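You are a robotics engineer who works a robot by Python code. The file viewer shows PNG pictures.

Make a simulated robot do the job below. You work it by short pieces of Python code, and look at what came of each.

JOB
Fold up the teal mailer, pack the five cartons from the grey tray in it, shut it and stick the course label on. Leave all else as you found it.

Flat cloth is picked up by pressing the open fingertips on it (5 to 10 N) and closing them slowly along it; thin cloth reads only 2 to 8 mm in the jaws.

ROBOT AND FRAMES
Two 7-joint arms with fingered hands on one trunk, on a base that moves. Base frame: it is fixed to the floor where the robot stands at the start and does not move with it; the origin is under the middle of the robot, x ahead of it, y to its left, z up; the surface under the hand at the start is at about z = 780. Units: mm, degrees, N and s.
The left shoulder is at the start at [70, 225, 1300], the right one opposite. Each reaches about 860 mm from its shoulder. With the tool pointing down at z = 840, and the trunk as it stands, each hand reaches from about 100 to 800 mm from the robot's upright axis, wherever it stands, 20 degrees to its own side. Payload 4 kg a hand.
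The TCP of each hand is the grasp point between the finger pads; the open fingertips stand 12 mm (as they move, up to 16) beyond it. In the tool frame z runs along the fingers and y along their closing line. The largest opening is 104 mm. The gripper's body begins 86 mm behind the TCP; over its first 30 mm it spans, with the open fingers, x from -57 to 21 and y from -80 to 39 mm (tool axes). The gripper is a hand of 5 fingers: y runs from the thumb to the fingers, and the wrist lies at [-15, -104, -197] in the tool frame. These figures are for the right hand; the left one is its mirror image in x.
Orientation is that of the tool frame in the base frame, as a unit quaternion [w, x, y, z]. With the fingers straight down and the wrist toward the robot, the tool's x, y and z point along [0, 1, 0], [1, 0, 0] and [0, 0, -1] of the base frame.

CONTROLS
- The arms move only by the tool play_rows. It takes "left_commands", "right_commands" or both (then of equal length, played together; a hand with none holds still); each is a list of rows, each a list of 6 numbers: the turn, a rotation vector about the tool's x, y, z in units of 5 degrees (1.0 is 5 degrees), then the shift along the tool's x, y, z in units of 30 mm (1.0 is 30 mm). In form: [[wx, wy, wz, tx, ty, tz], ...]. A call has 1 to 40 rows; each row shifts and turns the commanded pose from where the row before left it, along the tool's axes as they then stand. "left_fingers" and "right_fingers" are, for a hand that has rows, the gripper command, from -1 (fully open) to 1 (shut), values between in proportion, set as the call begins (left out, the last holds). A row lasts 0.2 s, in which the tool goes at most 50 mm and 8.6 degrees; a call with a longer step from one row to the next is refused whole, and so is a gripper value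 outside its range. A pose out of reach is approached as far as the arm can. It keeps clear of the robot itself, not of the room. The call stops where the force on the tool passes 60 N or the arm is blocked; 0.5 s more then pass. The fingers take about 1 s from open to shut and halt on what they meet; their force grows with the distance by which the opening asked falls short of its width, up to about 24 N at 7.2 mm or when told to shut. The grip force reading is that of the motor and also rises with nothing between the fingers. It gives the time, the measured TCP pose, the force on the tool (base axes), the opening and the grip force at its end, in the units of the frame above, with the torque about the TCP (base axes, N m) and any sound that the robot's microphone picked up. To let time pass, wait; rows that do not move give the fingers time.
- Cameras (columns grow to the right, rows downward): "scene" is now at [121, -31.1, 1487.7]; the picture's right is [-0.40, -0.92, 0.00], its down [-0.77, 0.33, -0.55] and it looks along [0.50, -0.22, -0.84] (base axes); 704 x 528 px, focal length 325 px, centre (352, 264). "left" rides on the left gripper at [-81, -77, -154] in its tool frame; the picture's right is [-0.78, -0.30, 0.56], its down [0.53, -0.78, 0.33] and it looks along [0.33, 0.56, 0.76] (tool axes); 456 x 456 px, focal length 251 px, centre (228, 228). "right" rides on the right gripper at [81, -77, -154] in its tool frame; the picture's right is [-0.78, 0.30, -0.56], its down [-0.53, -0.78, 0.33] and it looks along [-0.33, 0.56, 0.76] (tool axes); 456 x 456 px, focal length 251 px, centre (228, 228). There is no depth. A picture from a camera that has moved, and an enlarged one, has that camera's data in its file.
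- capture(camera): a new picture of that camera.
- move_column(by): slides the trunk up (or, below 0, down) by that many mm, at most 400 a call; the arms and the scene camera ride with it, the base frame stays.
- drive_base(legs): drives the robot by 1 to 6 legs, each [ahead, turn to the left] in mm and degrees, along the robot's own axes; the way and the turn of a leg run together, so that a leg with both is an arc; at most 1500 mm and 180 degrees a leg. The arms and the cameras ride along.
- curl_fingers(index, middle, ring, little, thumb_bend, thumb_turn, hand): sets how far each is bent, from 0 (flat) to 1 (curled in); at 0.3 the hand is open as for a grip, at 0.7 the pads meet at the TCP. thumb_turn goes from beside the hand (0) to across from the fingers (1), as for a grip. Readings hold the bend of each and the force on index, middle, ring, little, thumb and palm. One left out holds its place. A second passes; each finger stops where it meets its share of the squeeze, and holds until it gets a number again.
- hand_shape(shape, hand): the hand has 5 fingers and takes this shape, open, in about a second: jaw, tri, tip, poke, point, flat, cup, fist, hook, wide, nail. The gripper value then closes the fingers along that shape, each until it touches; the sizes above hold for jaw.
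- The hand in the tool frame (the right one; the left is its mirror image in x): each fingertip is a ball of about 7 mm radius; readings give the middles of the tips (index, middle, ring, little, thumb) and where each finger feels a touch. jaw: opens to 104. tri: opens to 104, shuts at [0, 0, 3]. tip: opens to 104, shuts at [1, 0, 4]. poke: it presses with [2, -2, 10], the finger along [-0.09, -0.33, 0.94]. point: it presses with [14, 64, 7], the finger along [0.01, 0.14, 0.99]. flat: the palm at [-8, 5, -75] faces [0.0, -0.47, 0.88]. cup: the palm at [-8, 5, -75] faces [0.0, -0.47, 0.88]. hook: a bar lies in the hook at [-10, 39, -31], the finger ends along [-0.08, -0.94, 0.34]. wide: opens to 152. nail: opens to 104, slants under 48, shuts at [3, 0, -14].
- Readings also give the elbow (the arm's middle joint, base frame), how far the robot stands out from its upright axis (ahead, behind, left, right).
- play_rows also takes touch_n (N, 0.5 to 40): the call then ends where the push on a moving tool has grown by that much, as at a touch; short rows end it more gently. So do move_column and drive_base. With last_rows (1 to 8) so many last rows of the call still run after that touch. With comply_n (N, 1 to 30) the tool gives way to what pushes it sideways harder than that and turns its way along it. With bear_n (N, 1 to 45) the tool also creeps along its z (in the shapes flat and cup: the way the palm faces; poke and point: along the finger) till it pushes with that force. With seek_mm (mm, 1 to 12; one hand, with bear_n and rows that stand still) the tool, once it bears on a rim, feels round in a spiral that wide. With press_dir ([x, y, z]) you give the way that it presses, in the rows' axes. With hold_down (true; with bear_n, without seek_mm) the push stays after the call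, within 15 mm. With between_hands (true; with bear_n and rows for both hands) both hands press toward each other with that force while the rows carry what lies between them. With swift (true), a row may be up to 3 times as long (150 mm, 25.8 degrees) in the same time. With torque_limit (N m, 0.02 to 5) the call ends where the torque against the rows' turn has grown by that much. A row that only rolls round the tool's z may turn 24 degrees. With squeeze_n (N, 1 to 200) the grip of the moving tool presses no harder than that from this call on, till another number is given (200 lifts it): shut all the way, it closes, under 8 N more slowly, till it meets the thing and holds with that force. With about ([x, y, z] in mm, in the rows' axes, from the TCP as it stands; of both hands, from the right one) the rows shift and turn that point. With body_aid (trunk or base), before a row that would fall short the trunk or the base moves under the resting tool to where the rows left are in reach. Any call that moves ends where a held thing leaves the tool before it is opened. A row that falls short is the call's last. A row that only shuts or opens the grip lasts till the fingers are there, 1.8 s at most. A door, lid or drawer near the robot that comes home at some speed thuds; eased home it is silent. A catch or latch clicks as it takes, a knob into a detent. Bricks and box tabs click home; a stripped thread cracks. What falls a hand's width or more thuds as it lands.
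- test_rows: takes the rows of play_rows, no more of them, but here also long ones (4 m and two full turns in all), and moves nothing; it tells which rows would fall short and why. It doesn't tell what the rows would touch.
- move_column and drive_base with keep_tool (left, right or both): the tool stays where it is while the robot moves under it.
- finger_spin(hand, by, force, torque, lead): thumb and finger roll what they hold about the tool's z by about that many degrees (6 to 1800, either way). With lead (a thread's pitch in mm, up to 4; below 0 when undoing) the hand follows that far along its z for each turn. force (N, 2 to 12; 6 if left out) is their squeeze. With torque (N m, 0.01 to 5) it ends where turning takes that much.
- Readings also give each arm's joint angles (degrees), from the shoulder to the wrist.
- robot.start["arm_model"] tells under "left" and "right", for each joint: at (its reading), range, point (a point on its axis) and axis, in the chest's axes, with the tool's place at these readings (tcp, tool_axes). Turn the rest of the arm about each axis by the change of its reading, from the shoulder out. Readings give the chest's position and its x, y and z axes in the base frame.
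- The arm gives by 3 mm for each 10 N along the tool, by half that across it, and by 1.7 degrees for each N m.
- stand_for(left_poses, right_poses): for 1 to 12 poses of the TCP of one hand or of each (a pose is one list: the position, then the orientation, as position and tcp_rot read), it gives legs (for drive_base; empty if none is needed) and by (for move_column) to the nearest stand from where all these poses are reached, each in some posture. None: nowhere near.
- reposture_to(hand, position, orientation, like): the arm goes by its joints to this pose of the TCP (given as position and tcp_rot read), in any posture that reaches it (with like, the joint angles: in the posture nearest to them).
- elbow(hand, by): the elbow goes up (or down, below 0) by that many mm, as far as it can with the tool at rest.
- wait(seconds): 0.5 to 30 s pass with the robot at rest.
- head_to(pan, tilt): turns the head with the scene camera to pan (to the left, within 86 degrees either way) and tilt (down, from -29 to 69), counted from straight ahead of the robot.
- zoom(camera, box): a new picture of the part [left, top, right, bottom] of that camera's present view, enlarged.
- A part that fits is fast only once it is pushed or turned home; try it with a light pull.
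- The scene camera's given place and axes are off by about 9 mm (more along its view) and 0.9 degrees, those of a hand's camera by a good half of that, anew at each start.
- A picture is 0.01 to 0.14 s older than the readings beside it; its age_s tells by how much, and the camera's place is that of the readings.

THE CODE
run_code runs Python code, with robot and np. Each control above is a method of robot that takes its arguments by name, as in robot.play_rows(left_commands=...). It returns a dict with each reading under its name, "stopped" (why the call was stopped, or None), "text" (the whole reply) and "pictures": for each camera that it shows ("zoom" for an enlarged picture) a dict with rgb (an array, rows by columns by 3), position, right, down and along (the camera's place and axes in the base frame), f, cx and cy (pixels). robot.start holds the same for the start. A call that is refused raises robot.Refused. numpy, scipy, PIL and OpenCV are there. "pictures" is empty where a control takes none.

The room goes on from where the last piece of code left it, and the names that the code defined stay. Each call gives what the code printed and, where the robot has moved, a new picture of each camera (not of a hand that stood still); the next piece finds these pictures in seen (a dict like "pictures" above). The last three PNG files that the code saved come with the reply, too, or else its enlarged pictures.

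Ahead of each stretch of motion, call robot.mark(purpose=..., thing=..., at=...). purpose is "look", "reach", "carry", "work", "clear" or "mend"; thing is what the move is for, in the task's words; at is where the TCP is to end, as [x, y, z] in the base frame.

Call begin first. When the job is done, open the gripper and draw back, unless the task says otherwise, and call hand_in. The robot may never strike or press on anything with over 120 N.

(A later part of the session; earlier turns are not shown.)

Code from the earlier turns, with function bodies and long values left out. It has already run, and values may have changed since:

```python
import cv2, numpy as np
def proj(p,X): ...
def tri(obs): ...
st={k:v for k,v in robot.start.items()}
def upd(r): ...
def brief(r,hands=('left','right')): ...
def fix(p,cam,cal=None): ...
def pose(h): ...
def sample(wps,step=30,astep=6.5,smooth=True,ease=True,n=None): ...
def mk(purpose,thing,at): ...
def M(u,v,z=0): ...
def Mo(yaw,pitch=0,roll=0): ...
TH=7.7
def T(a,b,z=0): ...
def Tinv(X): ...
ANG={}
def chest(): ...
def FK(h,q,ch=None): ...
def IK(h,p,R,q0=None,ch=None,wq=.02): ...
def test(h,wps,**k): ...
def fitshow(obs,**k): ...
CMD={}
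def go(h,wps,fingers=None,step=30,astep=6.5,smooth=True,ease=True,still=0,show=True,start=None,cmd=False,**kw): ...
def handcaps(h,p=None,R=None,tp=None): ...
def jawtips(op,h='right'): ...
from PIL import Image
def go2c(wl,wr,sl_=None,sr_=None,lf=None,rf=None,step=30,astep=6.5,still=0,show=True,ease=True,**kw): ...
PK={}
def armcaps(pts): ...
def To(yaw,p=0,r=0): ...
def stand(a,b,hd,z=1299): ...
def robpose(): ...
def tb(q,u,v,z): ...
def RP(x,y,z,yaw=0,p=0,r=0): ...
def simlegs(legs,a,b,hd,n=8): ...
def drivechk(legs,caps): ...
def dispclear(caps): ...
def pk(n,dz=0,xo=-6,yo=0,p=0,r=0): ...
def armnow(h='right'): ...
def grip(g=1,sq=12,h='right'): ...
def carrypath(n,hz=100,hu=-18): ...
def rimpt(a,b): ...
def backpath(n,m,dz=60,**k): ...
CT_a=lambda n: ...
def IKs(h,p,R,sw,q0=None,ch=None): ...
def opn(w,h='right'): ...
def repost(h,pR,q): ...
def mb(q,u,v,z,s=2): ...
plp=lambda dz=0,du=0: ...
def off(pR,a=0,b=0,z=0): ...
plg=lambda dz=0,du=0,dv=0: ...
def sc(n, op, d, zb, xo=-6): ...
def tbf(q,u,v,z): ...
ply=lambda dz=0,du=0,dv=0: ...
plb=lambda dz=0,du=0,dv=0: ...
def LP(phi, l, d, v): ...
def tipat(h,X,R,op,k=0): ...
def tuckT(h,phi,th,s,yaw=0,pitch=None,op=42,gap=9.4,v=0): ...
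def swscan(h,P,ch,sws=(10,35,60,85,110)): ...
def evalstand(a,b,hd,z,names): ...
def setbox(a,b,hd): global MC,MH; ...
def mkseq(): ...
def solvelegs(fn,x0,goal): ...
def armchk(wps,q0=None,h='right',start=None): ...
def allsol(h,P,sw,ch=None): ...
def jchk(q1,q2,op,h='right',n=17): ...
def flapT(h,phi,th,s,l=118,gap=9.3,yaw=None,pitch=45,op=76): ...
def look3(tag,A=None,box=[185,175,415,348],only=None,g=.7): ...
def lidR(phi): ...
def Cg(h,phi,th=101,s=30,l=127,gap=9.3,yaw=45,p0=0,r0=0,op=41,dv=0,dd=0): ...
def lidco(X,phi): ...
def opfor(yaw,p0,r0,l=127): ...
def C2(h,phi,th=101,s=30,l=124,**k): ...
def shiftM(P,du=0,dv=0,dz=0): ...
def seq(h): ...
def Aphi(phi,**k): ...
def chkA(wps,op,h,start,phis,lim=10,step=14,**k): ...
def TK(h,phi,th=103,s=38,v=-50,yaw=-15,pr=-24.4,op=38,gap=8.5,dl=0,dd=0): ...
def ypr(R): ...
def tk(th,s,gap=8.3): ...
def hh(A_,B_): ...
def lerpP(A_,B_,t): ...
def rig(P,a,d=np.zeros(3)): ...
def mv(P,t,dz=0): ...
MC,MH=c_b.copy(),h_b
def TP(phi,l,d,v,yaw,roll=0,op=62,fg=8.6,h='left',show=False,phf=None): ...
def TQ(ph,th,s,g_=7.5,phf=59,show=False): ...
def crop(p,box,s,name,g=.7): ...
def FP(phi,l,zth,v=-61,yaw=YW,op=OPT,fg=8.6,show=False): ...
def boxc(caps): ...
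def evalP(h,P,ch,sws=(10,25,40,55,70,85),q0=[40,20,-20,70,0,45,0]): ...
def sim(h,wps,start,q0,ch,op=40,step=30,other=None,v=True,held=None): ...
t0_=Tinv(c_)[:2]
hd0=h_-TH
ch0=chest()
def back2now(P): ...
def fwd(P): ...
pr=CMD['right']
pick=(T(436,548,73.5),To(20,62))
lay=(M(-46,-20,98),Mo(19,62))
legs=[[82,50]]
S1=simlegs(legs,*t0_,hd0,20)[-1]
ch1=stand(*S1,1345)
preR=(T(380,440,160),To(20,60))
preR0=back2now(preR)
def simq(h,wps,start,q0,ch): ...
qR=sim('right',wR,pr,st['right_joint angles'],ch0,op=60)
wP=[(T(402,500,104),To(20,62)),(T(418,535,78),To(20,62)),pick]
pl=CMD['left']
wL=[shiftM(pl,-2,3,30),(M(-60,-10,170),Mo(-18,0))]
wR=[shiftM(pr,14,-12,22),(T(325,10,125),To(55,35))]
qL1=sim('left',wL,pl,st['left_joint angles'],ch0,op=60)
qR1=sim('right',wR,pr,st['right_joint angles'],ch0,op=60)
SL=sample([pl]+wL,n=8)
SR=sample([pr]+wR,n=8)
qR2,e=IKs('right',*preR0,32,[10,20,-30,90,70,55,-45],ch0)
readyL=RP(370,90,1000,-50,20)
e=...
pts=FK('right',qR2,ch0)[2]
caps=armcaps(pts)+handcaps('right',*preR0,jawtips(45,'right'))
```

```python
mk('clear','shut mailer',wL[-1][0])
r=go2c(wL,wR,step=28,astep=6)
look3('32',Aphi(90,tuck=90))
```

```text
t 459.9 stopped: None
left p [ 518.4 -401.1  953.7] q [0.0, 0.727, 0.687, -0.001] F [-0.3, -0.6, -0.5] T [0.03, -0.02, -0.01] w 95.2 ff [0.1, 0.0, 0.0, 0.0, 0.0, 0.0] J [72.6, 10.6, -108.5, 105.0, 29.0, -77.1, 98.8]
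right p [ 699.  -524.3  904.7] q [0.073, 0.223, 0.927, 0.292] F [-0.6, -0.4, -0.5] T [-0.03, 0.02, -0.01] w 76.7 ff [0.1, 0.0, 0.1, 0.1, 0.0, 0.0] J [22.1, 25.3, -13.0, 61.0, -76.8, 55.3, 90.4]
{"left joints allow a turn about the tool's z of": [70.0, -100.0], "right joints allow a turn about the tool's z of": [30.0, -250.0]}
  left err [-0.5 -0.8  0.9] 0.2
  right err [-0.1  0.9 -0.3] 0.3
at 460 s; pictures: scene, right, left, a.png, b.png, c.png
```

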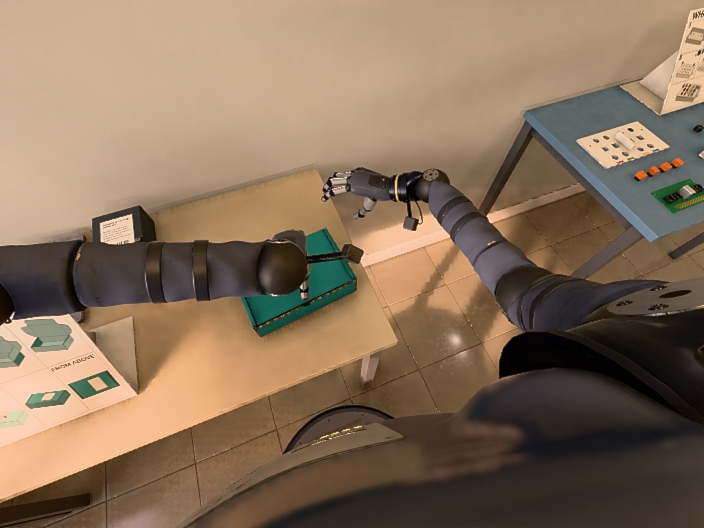

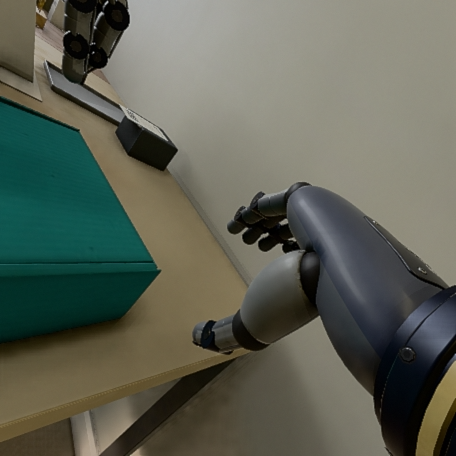

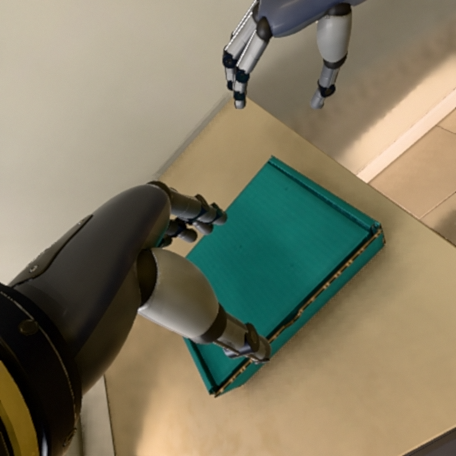

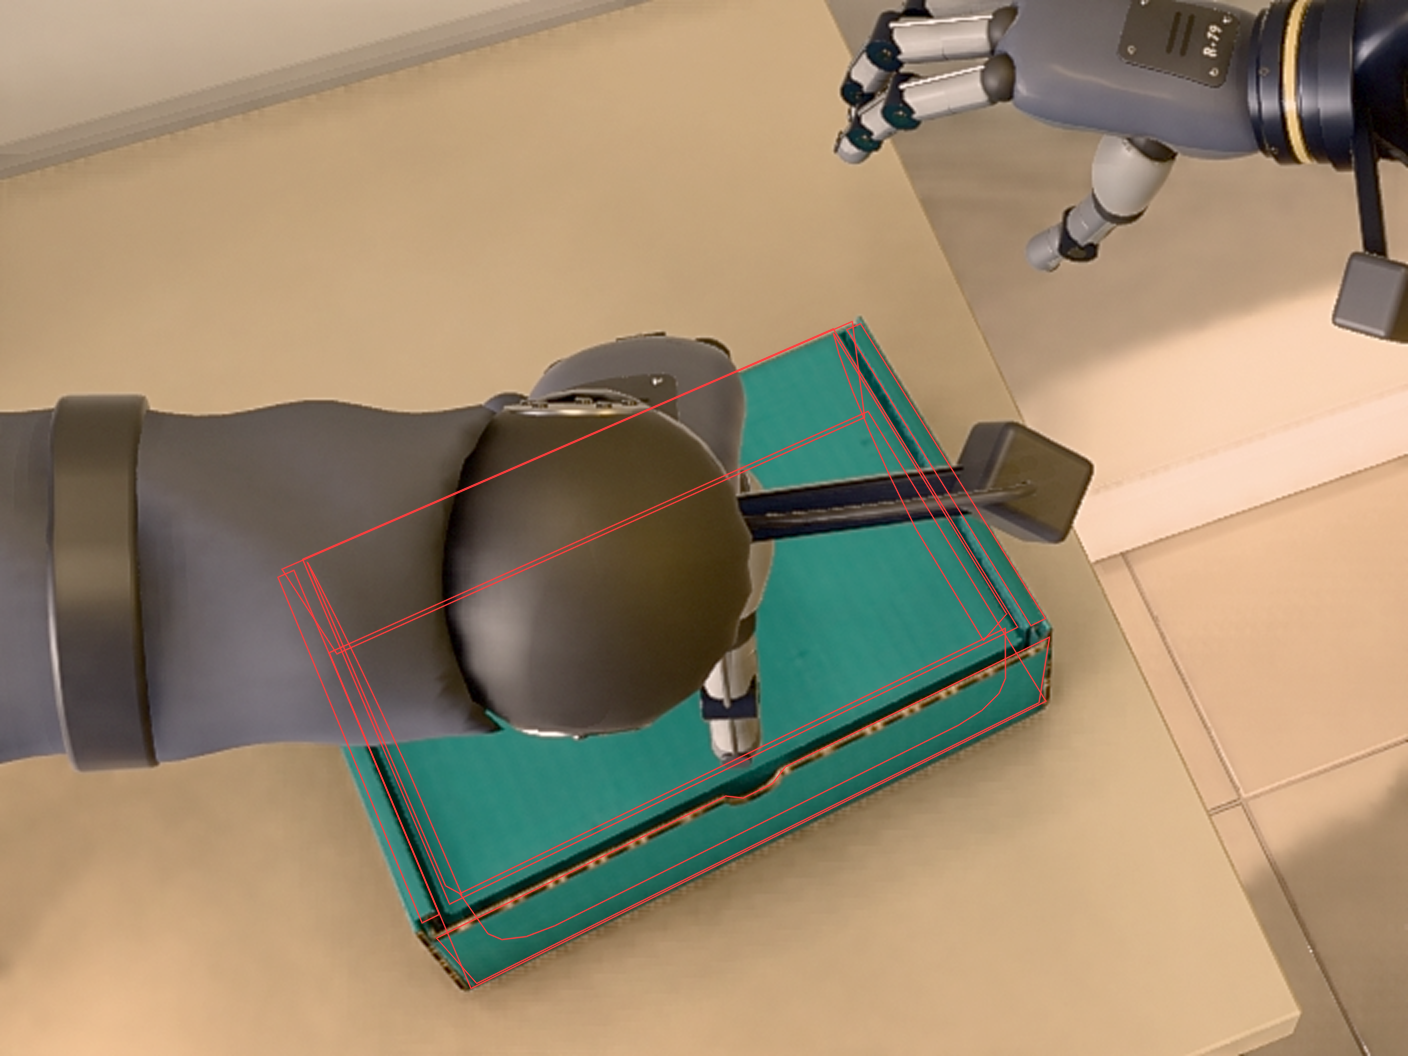

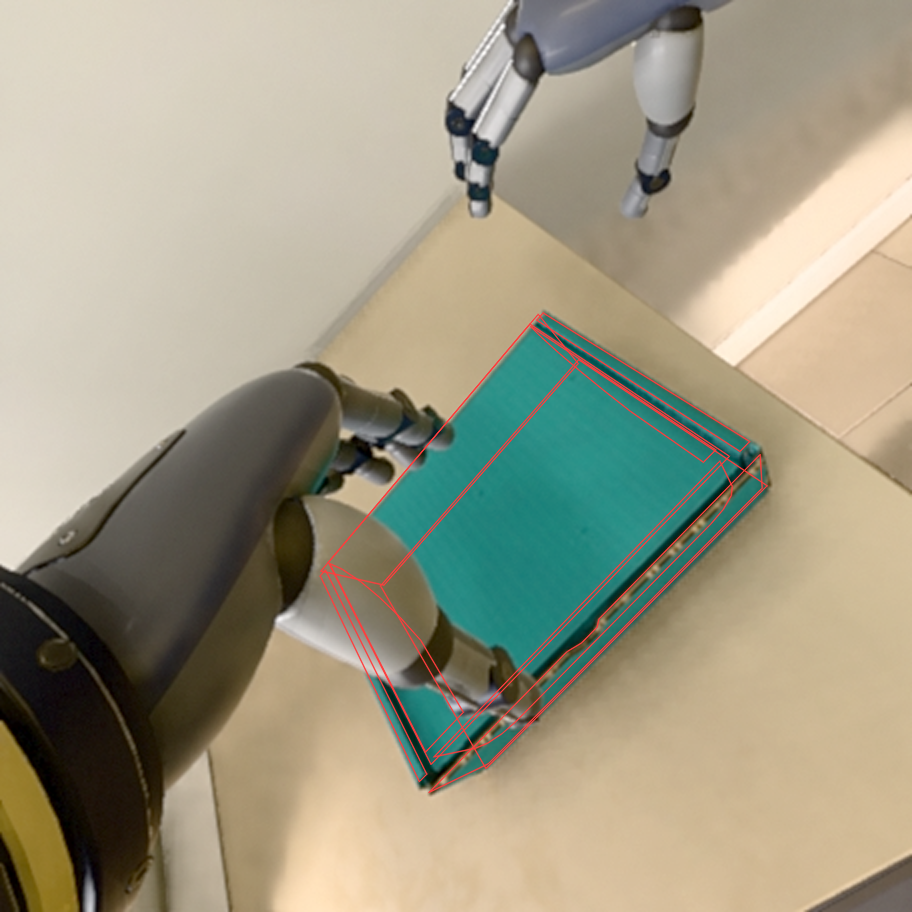

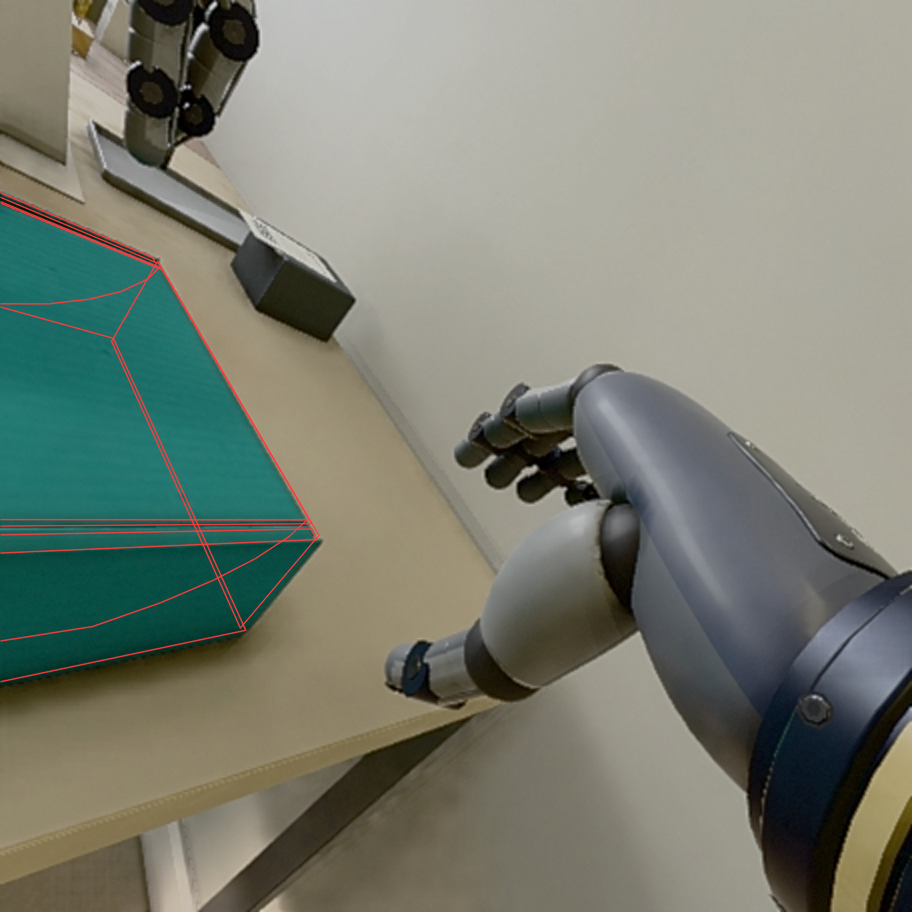

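```python
preR=(T(380,440,175),To(20,60));preR0=back2now(preR)
qL2,e=IKs('left',*readyL,42,[-9,39,-23,135,39,-49,-9],ch0)
qR2,e=IKs('right',*preR0,32,[-9,22,-21,93,89,55,-69],ch0)
mk('clear','shut mailer',readyL[0]);repost('left',readyL,qL2)
mk('reach','course label',preR0[0]);repost('right',preR0,qR2)
print(qL2.round(),qR2.round())
pz=robot.zoom(camera='scene',box=[215,205,375,345])['pictures']['zoom'];PK['boxS33']=pz
crop(pz,[0,0,2000,2000],2,'a.png',g=.7);print(pz['rgb'].shape)
```

```text
t 463.3 stopped: None
left p [ 423.7 -258.1  999.9] q [0.157, 0.9, 0.401, 0.069] F [0.4, 0.2, -0.9] T [0.0, -0.02, 0.0] w 95.2 ff [0.1, 0.0, 0.0, 0.0, 0.1, 0.0] J [-10.2, 38.1, -21.9, 134.7, 40.1, -49.4, -10.3]
t 467.4 stopped: None
right p [ 630.6 -661.6  955.4] q [0.417, 0.72, 0.481, 0.278] F [-0.3, 0.1, 0.5] T [-0.01, 0.02, -0.02] w 76.7 ff [0.0, 0.1, 0.0, 0.0, 0.0, 0.1] J [-9.8, 21.4, -19.9, 96.3, 89.7, 54.2, -71.7]
[-11.  37. -21. 135.  40. -50. -11.] [ -9.  22. -21.  96.  91.  55. -72.]
(528, 704, 3)
at 467 s; pictures: scene, right, left, a.png
```

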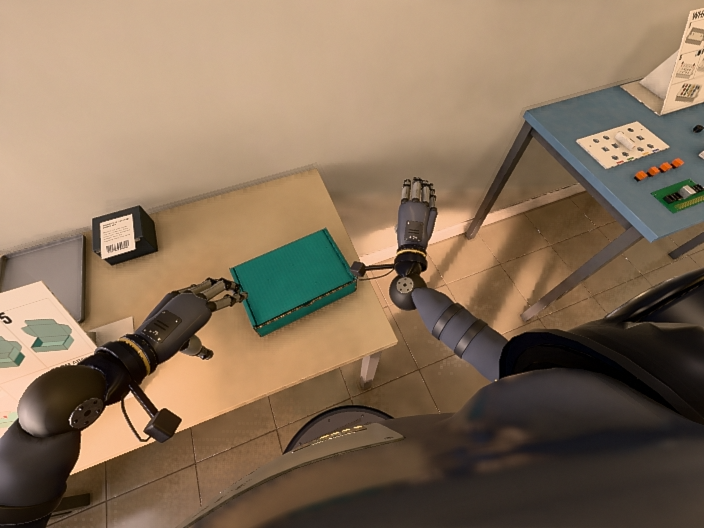

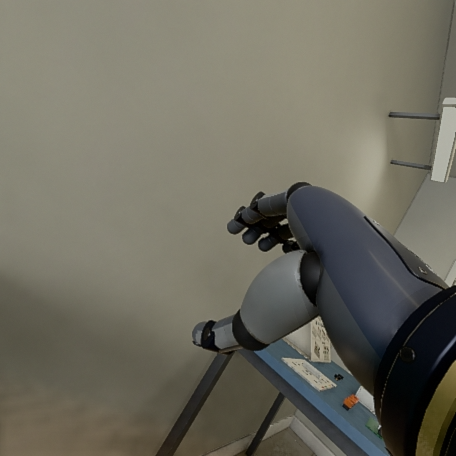

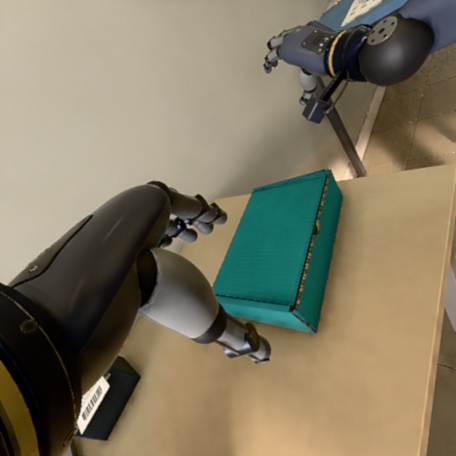

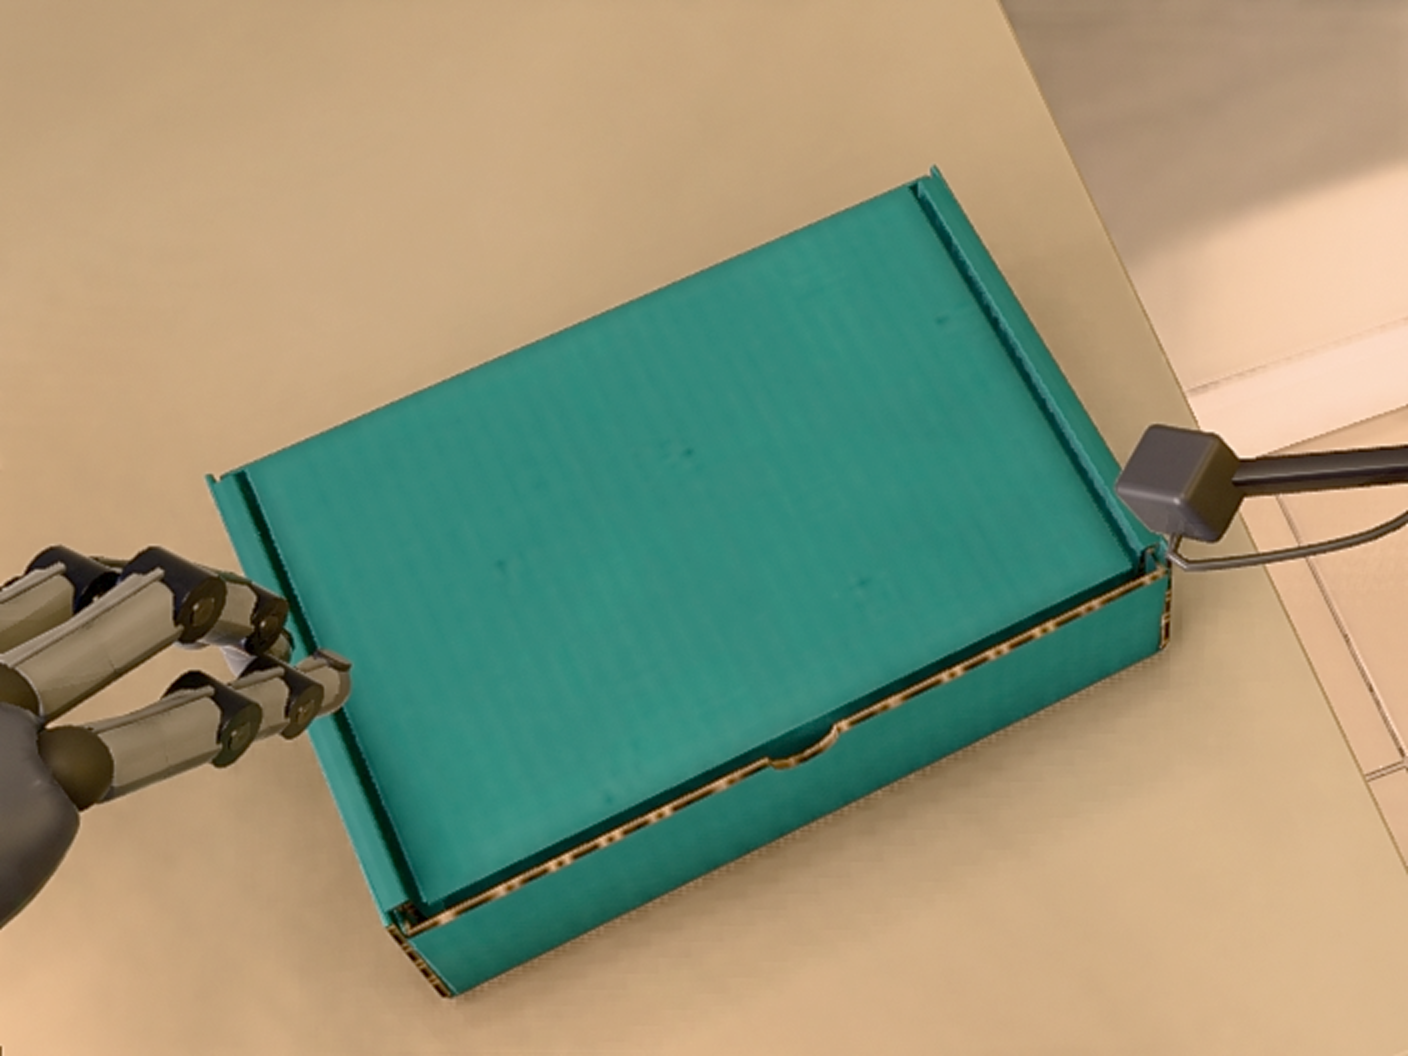

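```python
obs=[(PK['boxS33'],'scene',{'baseFL':(452,995),'baseFR':(1162,648),'Louter_far':(208,477),'Router_far':(935,168),'lidL':(424,902),'lidR':(1135,566),'lid0L':(245,472),'lid0R':(912,185)},2)]
fitshow(obs,free=['lid']);print('phi',ANG['lid']+ANG['B']-90,Tinv(MC),MH-TH)
caps=[]
for h in('left','right'):
    caps+=armcaps(FK(h,np.array(st[h+'_joint angles']))[2])+handcaps(h)
ck=drivechk(legs,caps);print(ck)
if ck[0][0]>50 and ck[1][0]>35:
    mk('reach','course label',preR[0])
    r=upd(robot.drive_base(legs=legs));brief(r);print(r['stopped'],r['robot x, y, heading'])
    for h in('left','right'):CMD[h]=pose(h)
    c_,h_=robpose();print(Tinv(c_),h_-TH,Tinv(pose('right')[0]))
```

```text
c [ 572.3 -375.2] h 14.06 z/tilt [782.8  -0.   -0. ] {'lid': np.float64(92.7)}
{'baseFL': (2.1, 0.4), 'baseFR': (-1.4, 2.0), 'Louter_far': (2.6, -0.5), 'Router_far': (-1.5, 1.3), 'lidR': (-1.9, -0.2), 'lid0L': (0.8, -1.7), 'lid0R': (-2.2, 0.7)}
moved [-2.1  0.2  0. ] -0.58
phi 91.55945512429253 [219.5 175.6   2.8] 6.356701102189427
[(93, 'cam', -210, 50), (56, 'thumb-oR', -259, 15)]
t 470.2 stopped: None
left p [254.4   6.  999.4] q [0.113, 0.642, 0.747, 0.132] F [-0.1, 0.2, -1.4] T [0.02, 0.0, -0.01] w 95.2 ff [0.0, 0.0, 0.1, 0.1, 0.0, 0.1] J [-10.5, 37.9, -21.8, 134.8, 39.6, -49.1, -10.1]
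right p [696.5 -92.3 954.5] q [0.26, 0.447, 0.74, 0.429] F [-0.6, 0.5, 0.8] T [0.01, 0.03, 0.02] w 76.7 ff [0.1, 0.0, 0.0, 0.1, 0.0, 0.0] J [-9.8, 21.3, -19.8, 96.2, 89.6, 54.2, -71.6]
None [137.9, -355.8, 58.3]
[-208.5  253.1 -780. ] 50.599999999999994 [380.4 439.3 174.5]
at 470 s; pictures: scene, right, left
```

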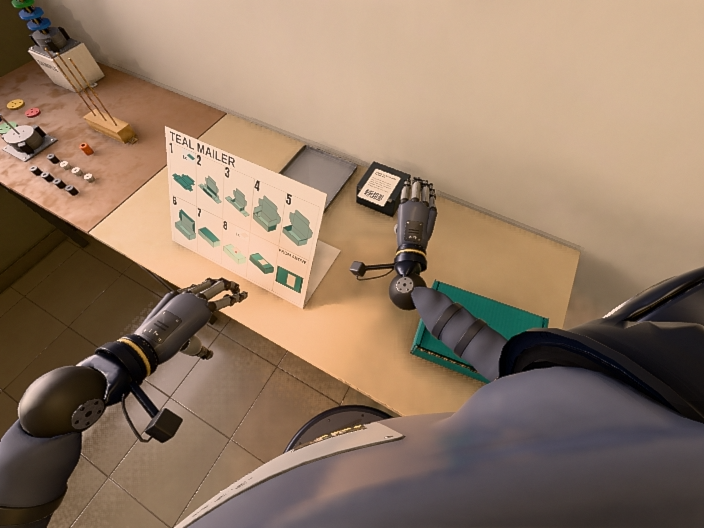

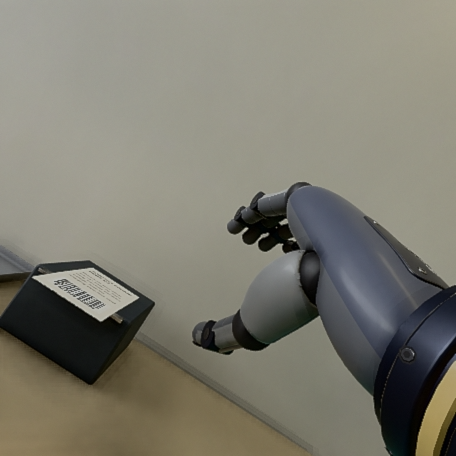

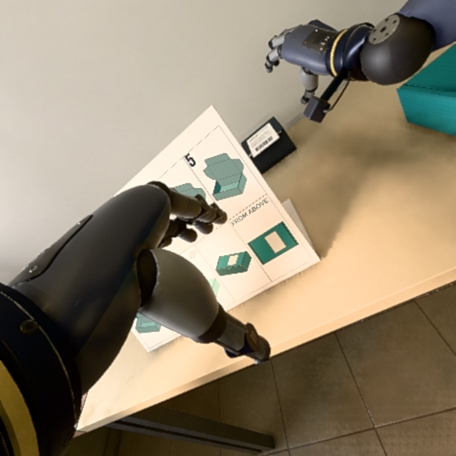

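```python
za=robot.zoom(camera='scene',box=[340,150,440,225])['pictures']['zoom'];PK['labS6']=za
zb=robot.zoom(camera='right',box=[0,230,170,400])['pictures']['zoom'];PK['labR6']=zb
zc=robot.zoom(camera='scene',box=[150,115,430,325])['pictures']['zoom'];PK['cardS6']=zc
for p,n in((za,'a.png'),(zb,'b.png'),(zc,'c.png')): crop(p,[0,0,2000,2000],2,n,g=.8)
```

```text
at 470 s; pictures: a.png, b.png, c.png
```

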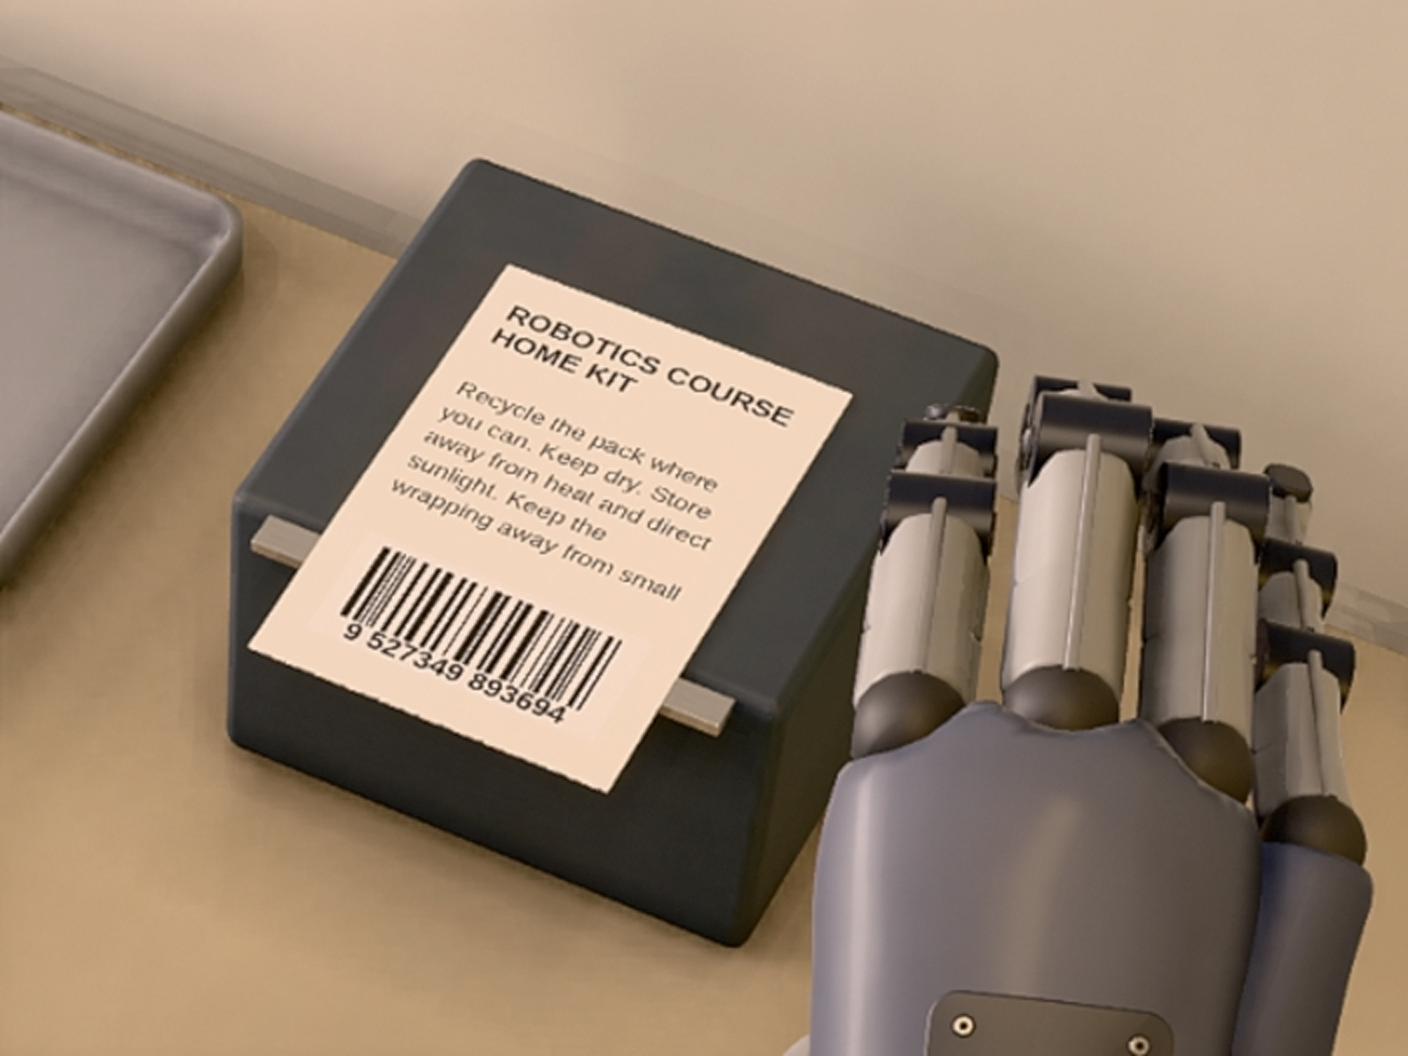

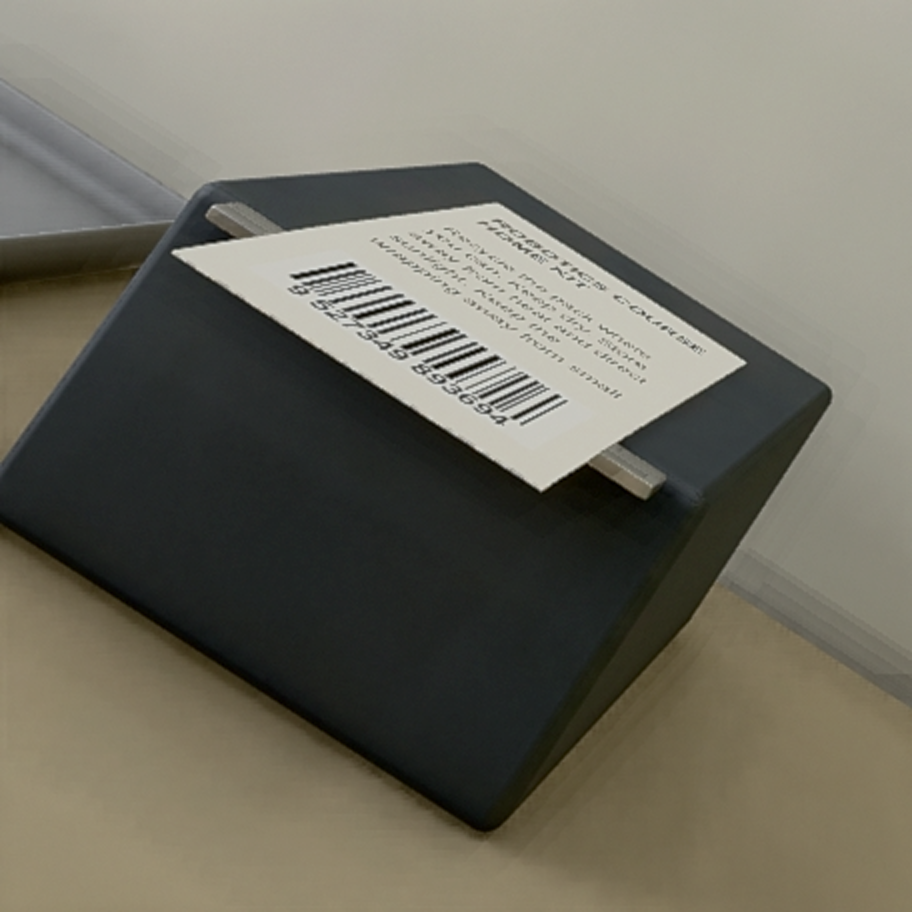

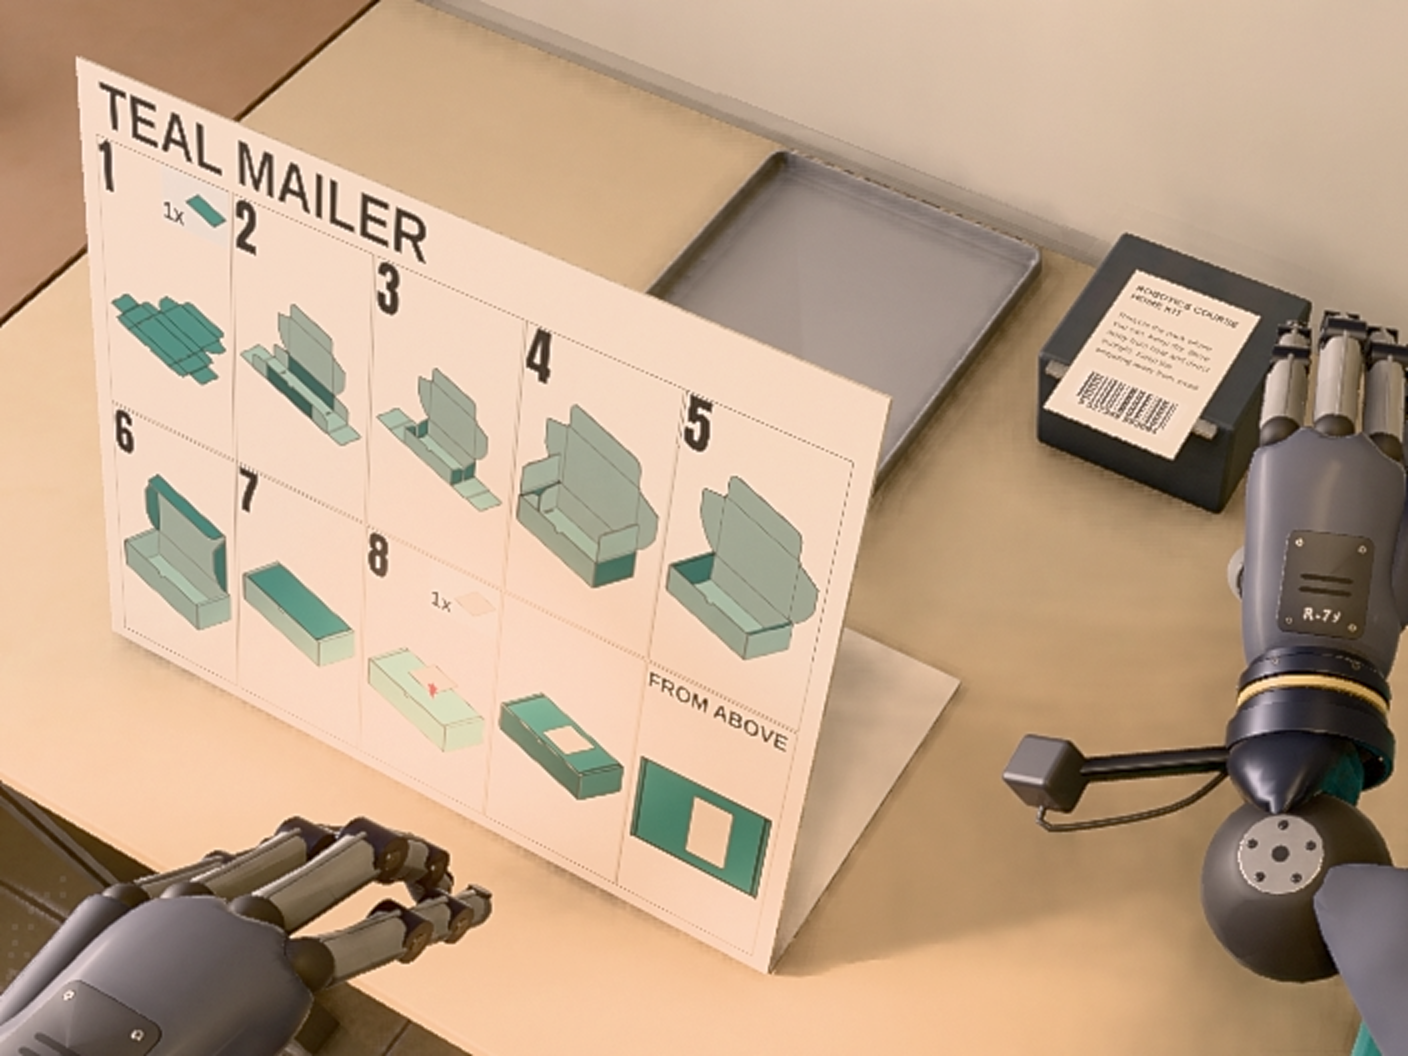

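```python
qa,qb,qc=fix(za,'scene'),fix(zb,'right'),fix(zc,'scene')
LC={}
for n,a,b in(('NL',(248,648),(172,252)),('NR',(608,793),(541,491)),('FR',(853,396),(746,362)),('FL',(509,264),(497,203)),('barR',(720,726),(651,489))):
    X,res=tri([(qa,a[0]/2,a[1]/2),(qb,b[0]/2,b[1]/2)]);LC[n]=X;print(n,Tinv(X).round(1),res)
print('card bottom right',tb(qc,770,972,781),'foot',tb(qc,960,682,781),'top right',tb(qc,893,398,1043))
zd=robot.zoom(camera='scene',box=[262,258,322,303])['pictures']['zoom'];PK['cardS7']=zd;crop(zd,[0,0,2000,2000],2,'a.png',g=1)
```

```text
NL [425.7 588.3  73.7] [array([-1.1,  0. ]), array([1.5, 0.5])]
NR [427.6 512.5  72.6] [array([-0.9, -0.4]), array([1. , 0.7])]
FR [540.5 512.8  75.1] [array([-0.9, -0.4]), array([0.6, 0.5])]
FL [540.2 589.   75. ] [array([-1. , -0.2]), array([0.8, 0.5])]
barR [452.8 500.9  72.4] [array([-0.8, -0.5]), array([0.8, 0.7])]
card bottom right [102.0, 566.0] foot [291.0, 566.0] top right [252.0, 566.0]
at 470 s; pictures: a.png
```

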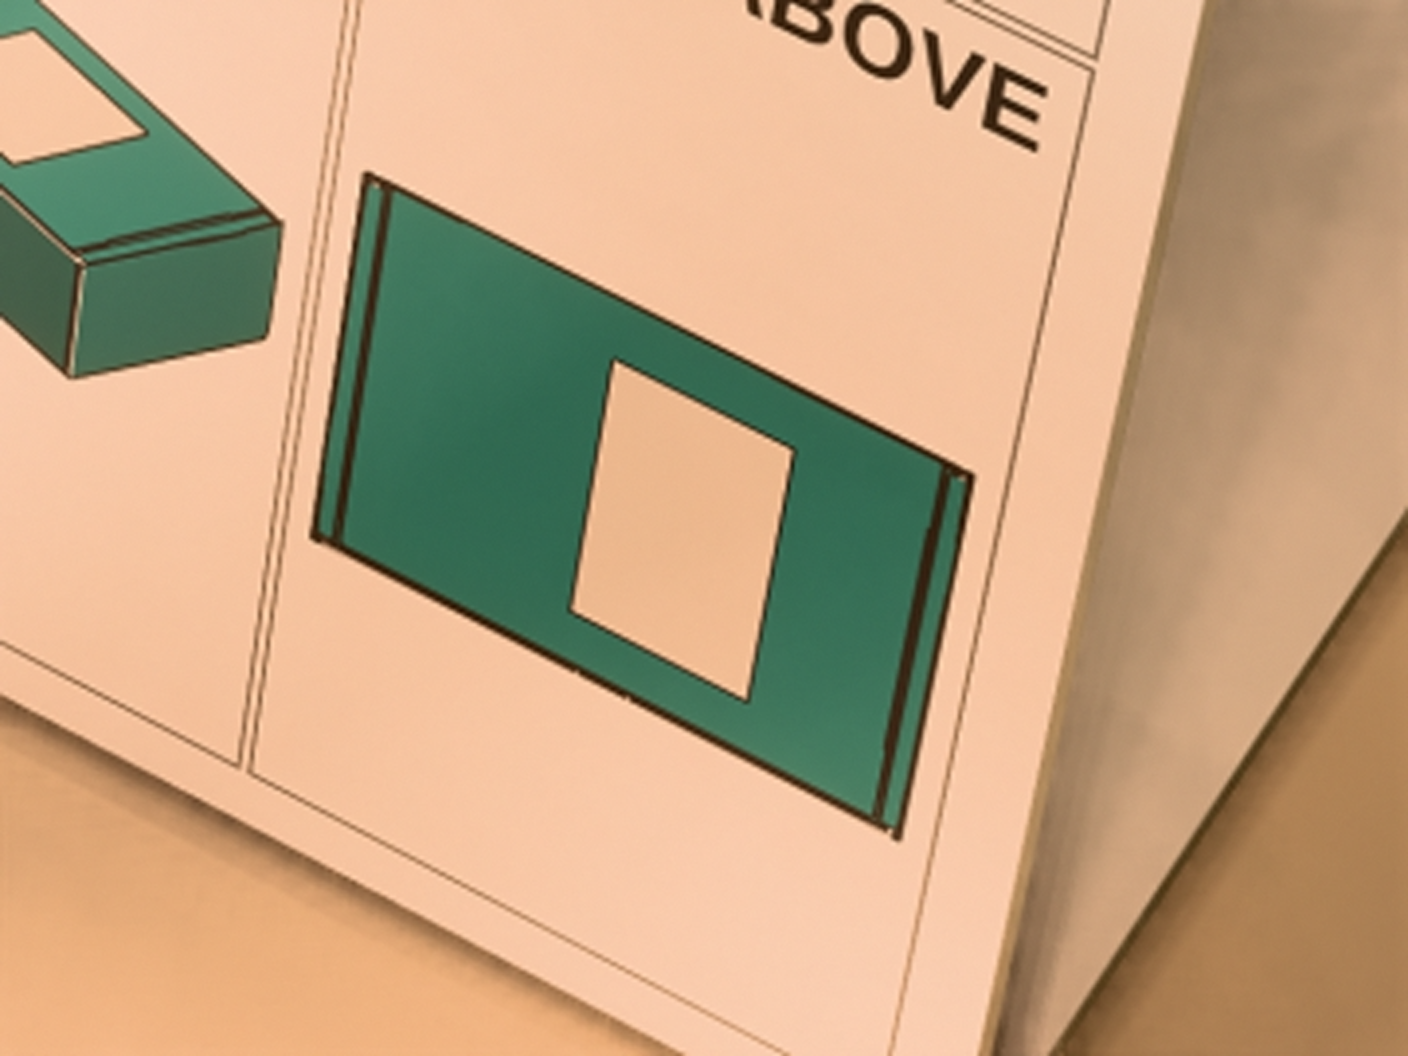

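```python
H=cv2.getPerspectiveTransform(np.float32([(367,174),(973,475),(899,838),(313,538)]),np.float32([(83,125.5),(83,-125.5),(-83,-125.5),(-83,125.5)]))
lc=cv2.perspectiveTransform(np.float32([[(613,360),(795,451),(749,702),(571,609)]]),H)[0];print(lc,lc.mean(0))
pick=(T(436.5,551,73.3),To(18,62))
pre=(T(409,532,76),To(18,62))
wP=[(T(394,492,122),To(18.5,61.5)),pre]
ch1=chest()
qP=sim('right',wP+[pick],CMD['right'],st['right_joint angles'],ch1,op=40,step=12)
test('right',wP+[pick],start=CMD['right'])
mk('reach','course label',pick[0])
r=upd(robot.hand_shape(shape='tri',hand='right'));print(r['right_fingertips'],r['right_gripper_width'])
```

```text
[[ 56.8  18. ]
 [ 56.8 -57.5]
 [-57.7 -58. ]
 [-56.7  17.7]] [ -0.2 -20. ]
right {'armbox': (35, 'fore', 8), 'handbox': (69, 'wrist', 2), 'armcard': (74, 'fore', 13), 'handcard': (23, 'cam', 8), 'mg': 30, 'err': 0, 'oth': (999,), 'tab': 999} 
   sw [30, 28, 27, 26, 26, 26, 26, 28] J [ 22.   7. -30.  38.  75.  63. -43.] elbow [121. 250. 267.]
every row is in reach
[[9.3, 58.0, 3.0], [-9.1, 59.2, 3.6], [-24.4, -6.8, -53.3], [-36.4, -8.6, -57.1], [0.5, -58.7, 1.8]] 98.0
at 471 s; pictures: scene, right
```

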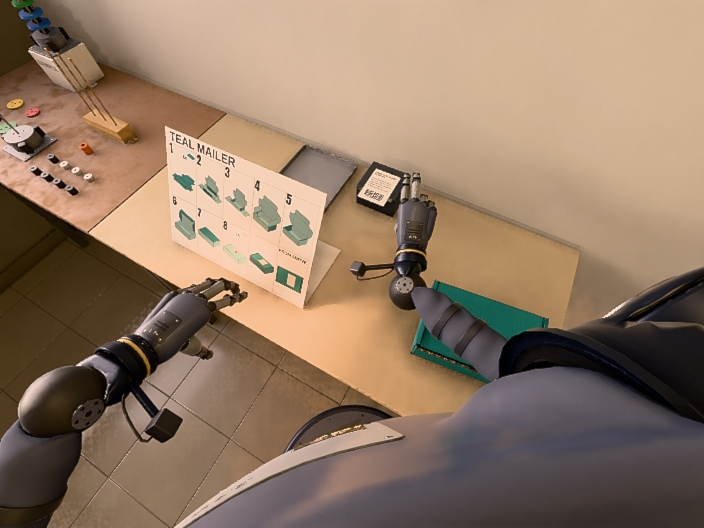

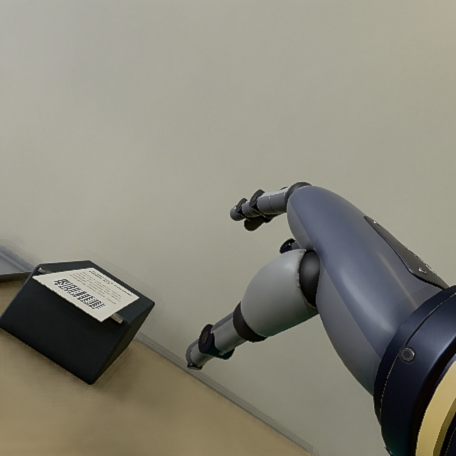

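```python
pick=(T(436.5,551,73.3),To(20,62))
pre=(T(419,533,75),To(20,62))
wP=[(T(401,488,118),To(20,61.5)),pre]
qP=sim('right',wP+[pick],CMD['right'],st['right_joint angles'],ch1,op=40,step=12)
r=go('right',wP,fingers=1-36/52,step=26,cmd=True)
print(r['right_fingertips'],Tinv(pose('right')[0]))
za=robot.zoom(camera='scene',box=[290,150,450,300])['pictures']['zoom'];PK['labS7']=za
zb=robot.zoom(camera='right',box=[130,170,330,370])['pictures']['zoom'];PK['labR7']=zb
def ovl(p,cam,X,name,s=2,g=.8,closed=True):
    q=fix(p,cam);im=cv2.resize((255*(p['rgb']/255.)**g).astype(np.uint8),None,fx=s,fy=s,interpolation=cv2.INTER_CUBIC).copy()
    for x in X:
        u,v=proj(q,x)*s;cv2.circle(im,(int(round(u)),int(round(v))),4,(255,0,0),1,cv2.LINE_AA)
    Image.fromarray(im).save(name)
pR,RR=pose('right');TP_=[pR+RR@np.array(t) for t in st['right_fingertips']]
ovl(za,'scene',list(LC.values())+TP_,'a.png');ovl(zb,'right',list(LC.values())+TP_,'b.png')
```

```text
right {'armbox': (29, 'fore', 8), 'handbox': (61, 'wrist', 4), 'armcard': (82, 'fore', 14), 'handcard': (35, 'cam', 9), 'mg': 31, 'err': 0, 'oth': (999,), 'tab': 999} 
   sw [30, 30, 29, 29, 29, 29, 29, 30] J [ 21.   8. -31.  39.  75.  61. -42.] elbow [123. 242. 265.]
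t 473.6 stopped: None
right p [719.1   4.5 856. ] q [0.266, 0.444, 0.733, 0.44] F [-0.8, 0.5, -0.9] T [-0.01, -0.02, -0.01] w 37.3 ff [0.0, 0.1, 0.1, 0.0, 0.0, 0.1] J [14.4, 9.9, -28.8, 49.1, 74.7, 60.6, -46.0]
{"right joints allow a turn about the tool's z of": [110.0, -70.0]}
 rows 7 err [-3.1 -1.2  1. ] 0.1
[[9.2, 24.6, 3.6], [-8.7, 25.0, 3.6], [-24.9, -6.5, -54.7], [-35.9, -7.8, -61.4], [-0.1, -25.9, 2.3]] [415.8 532.2  76. ]
at 474 s; pictures: scene, right, a.png, b.png
```

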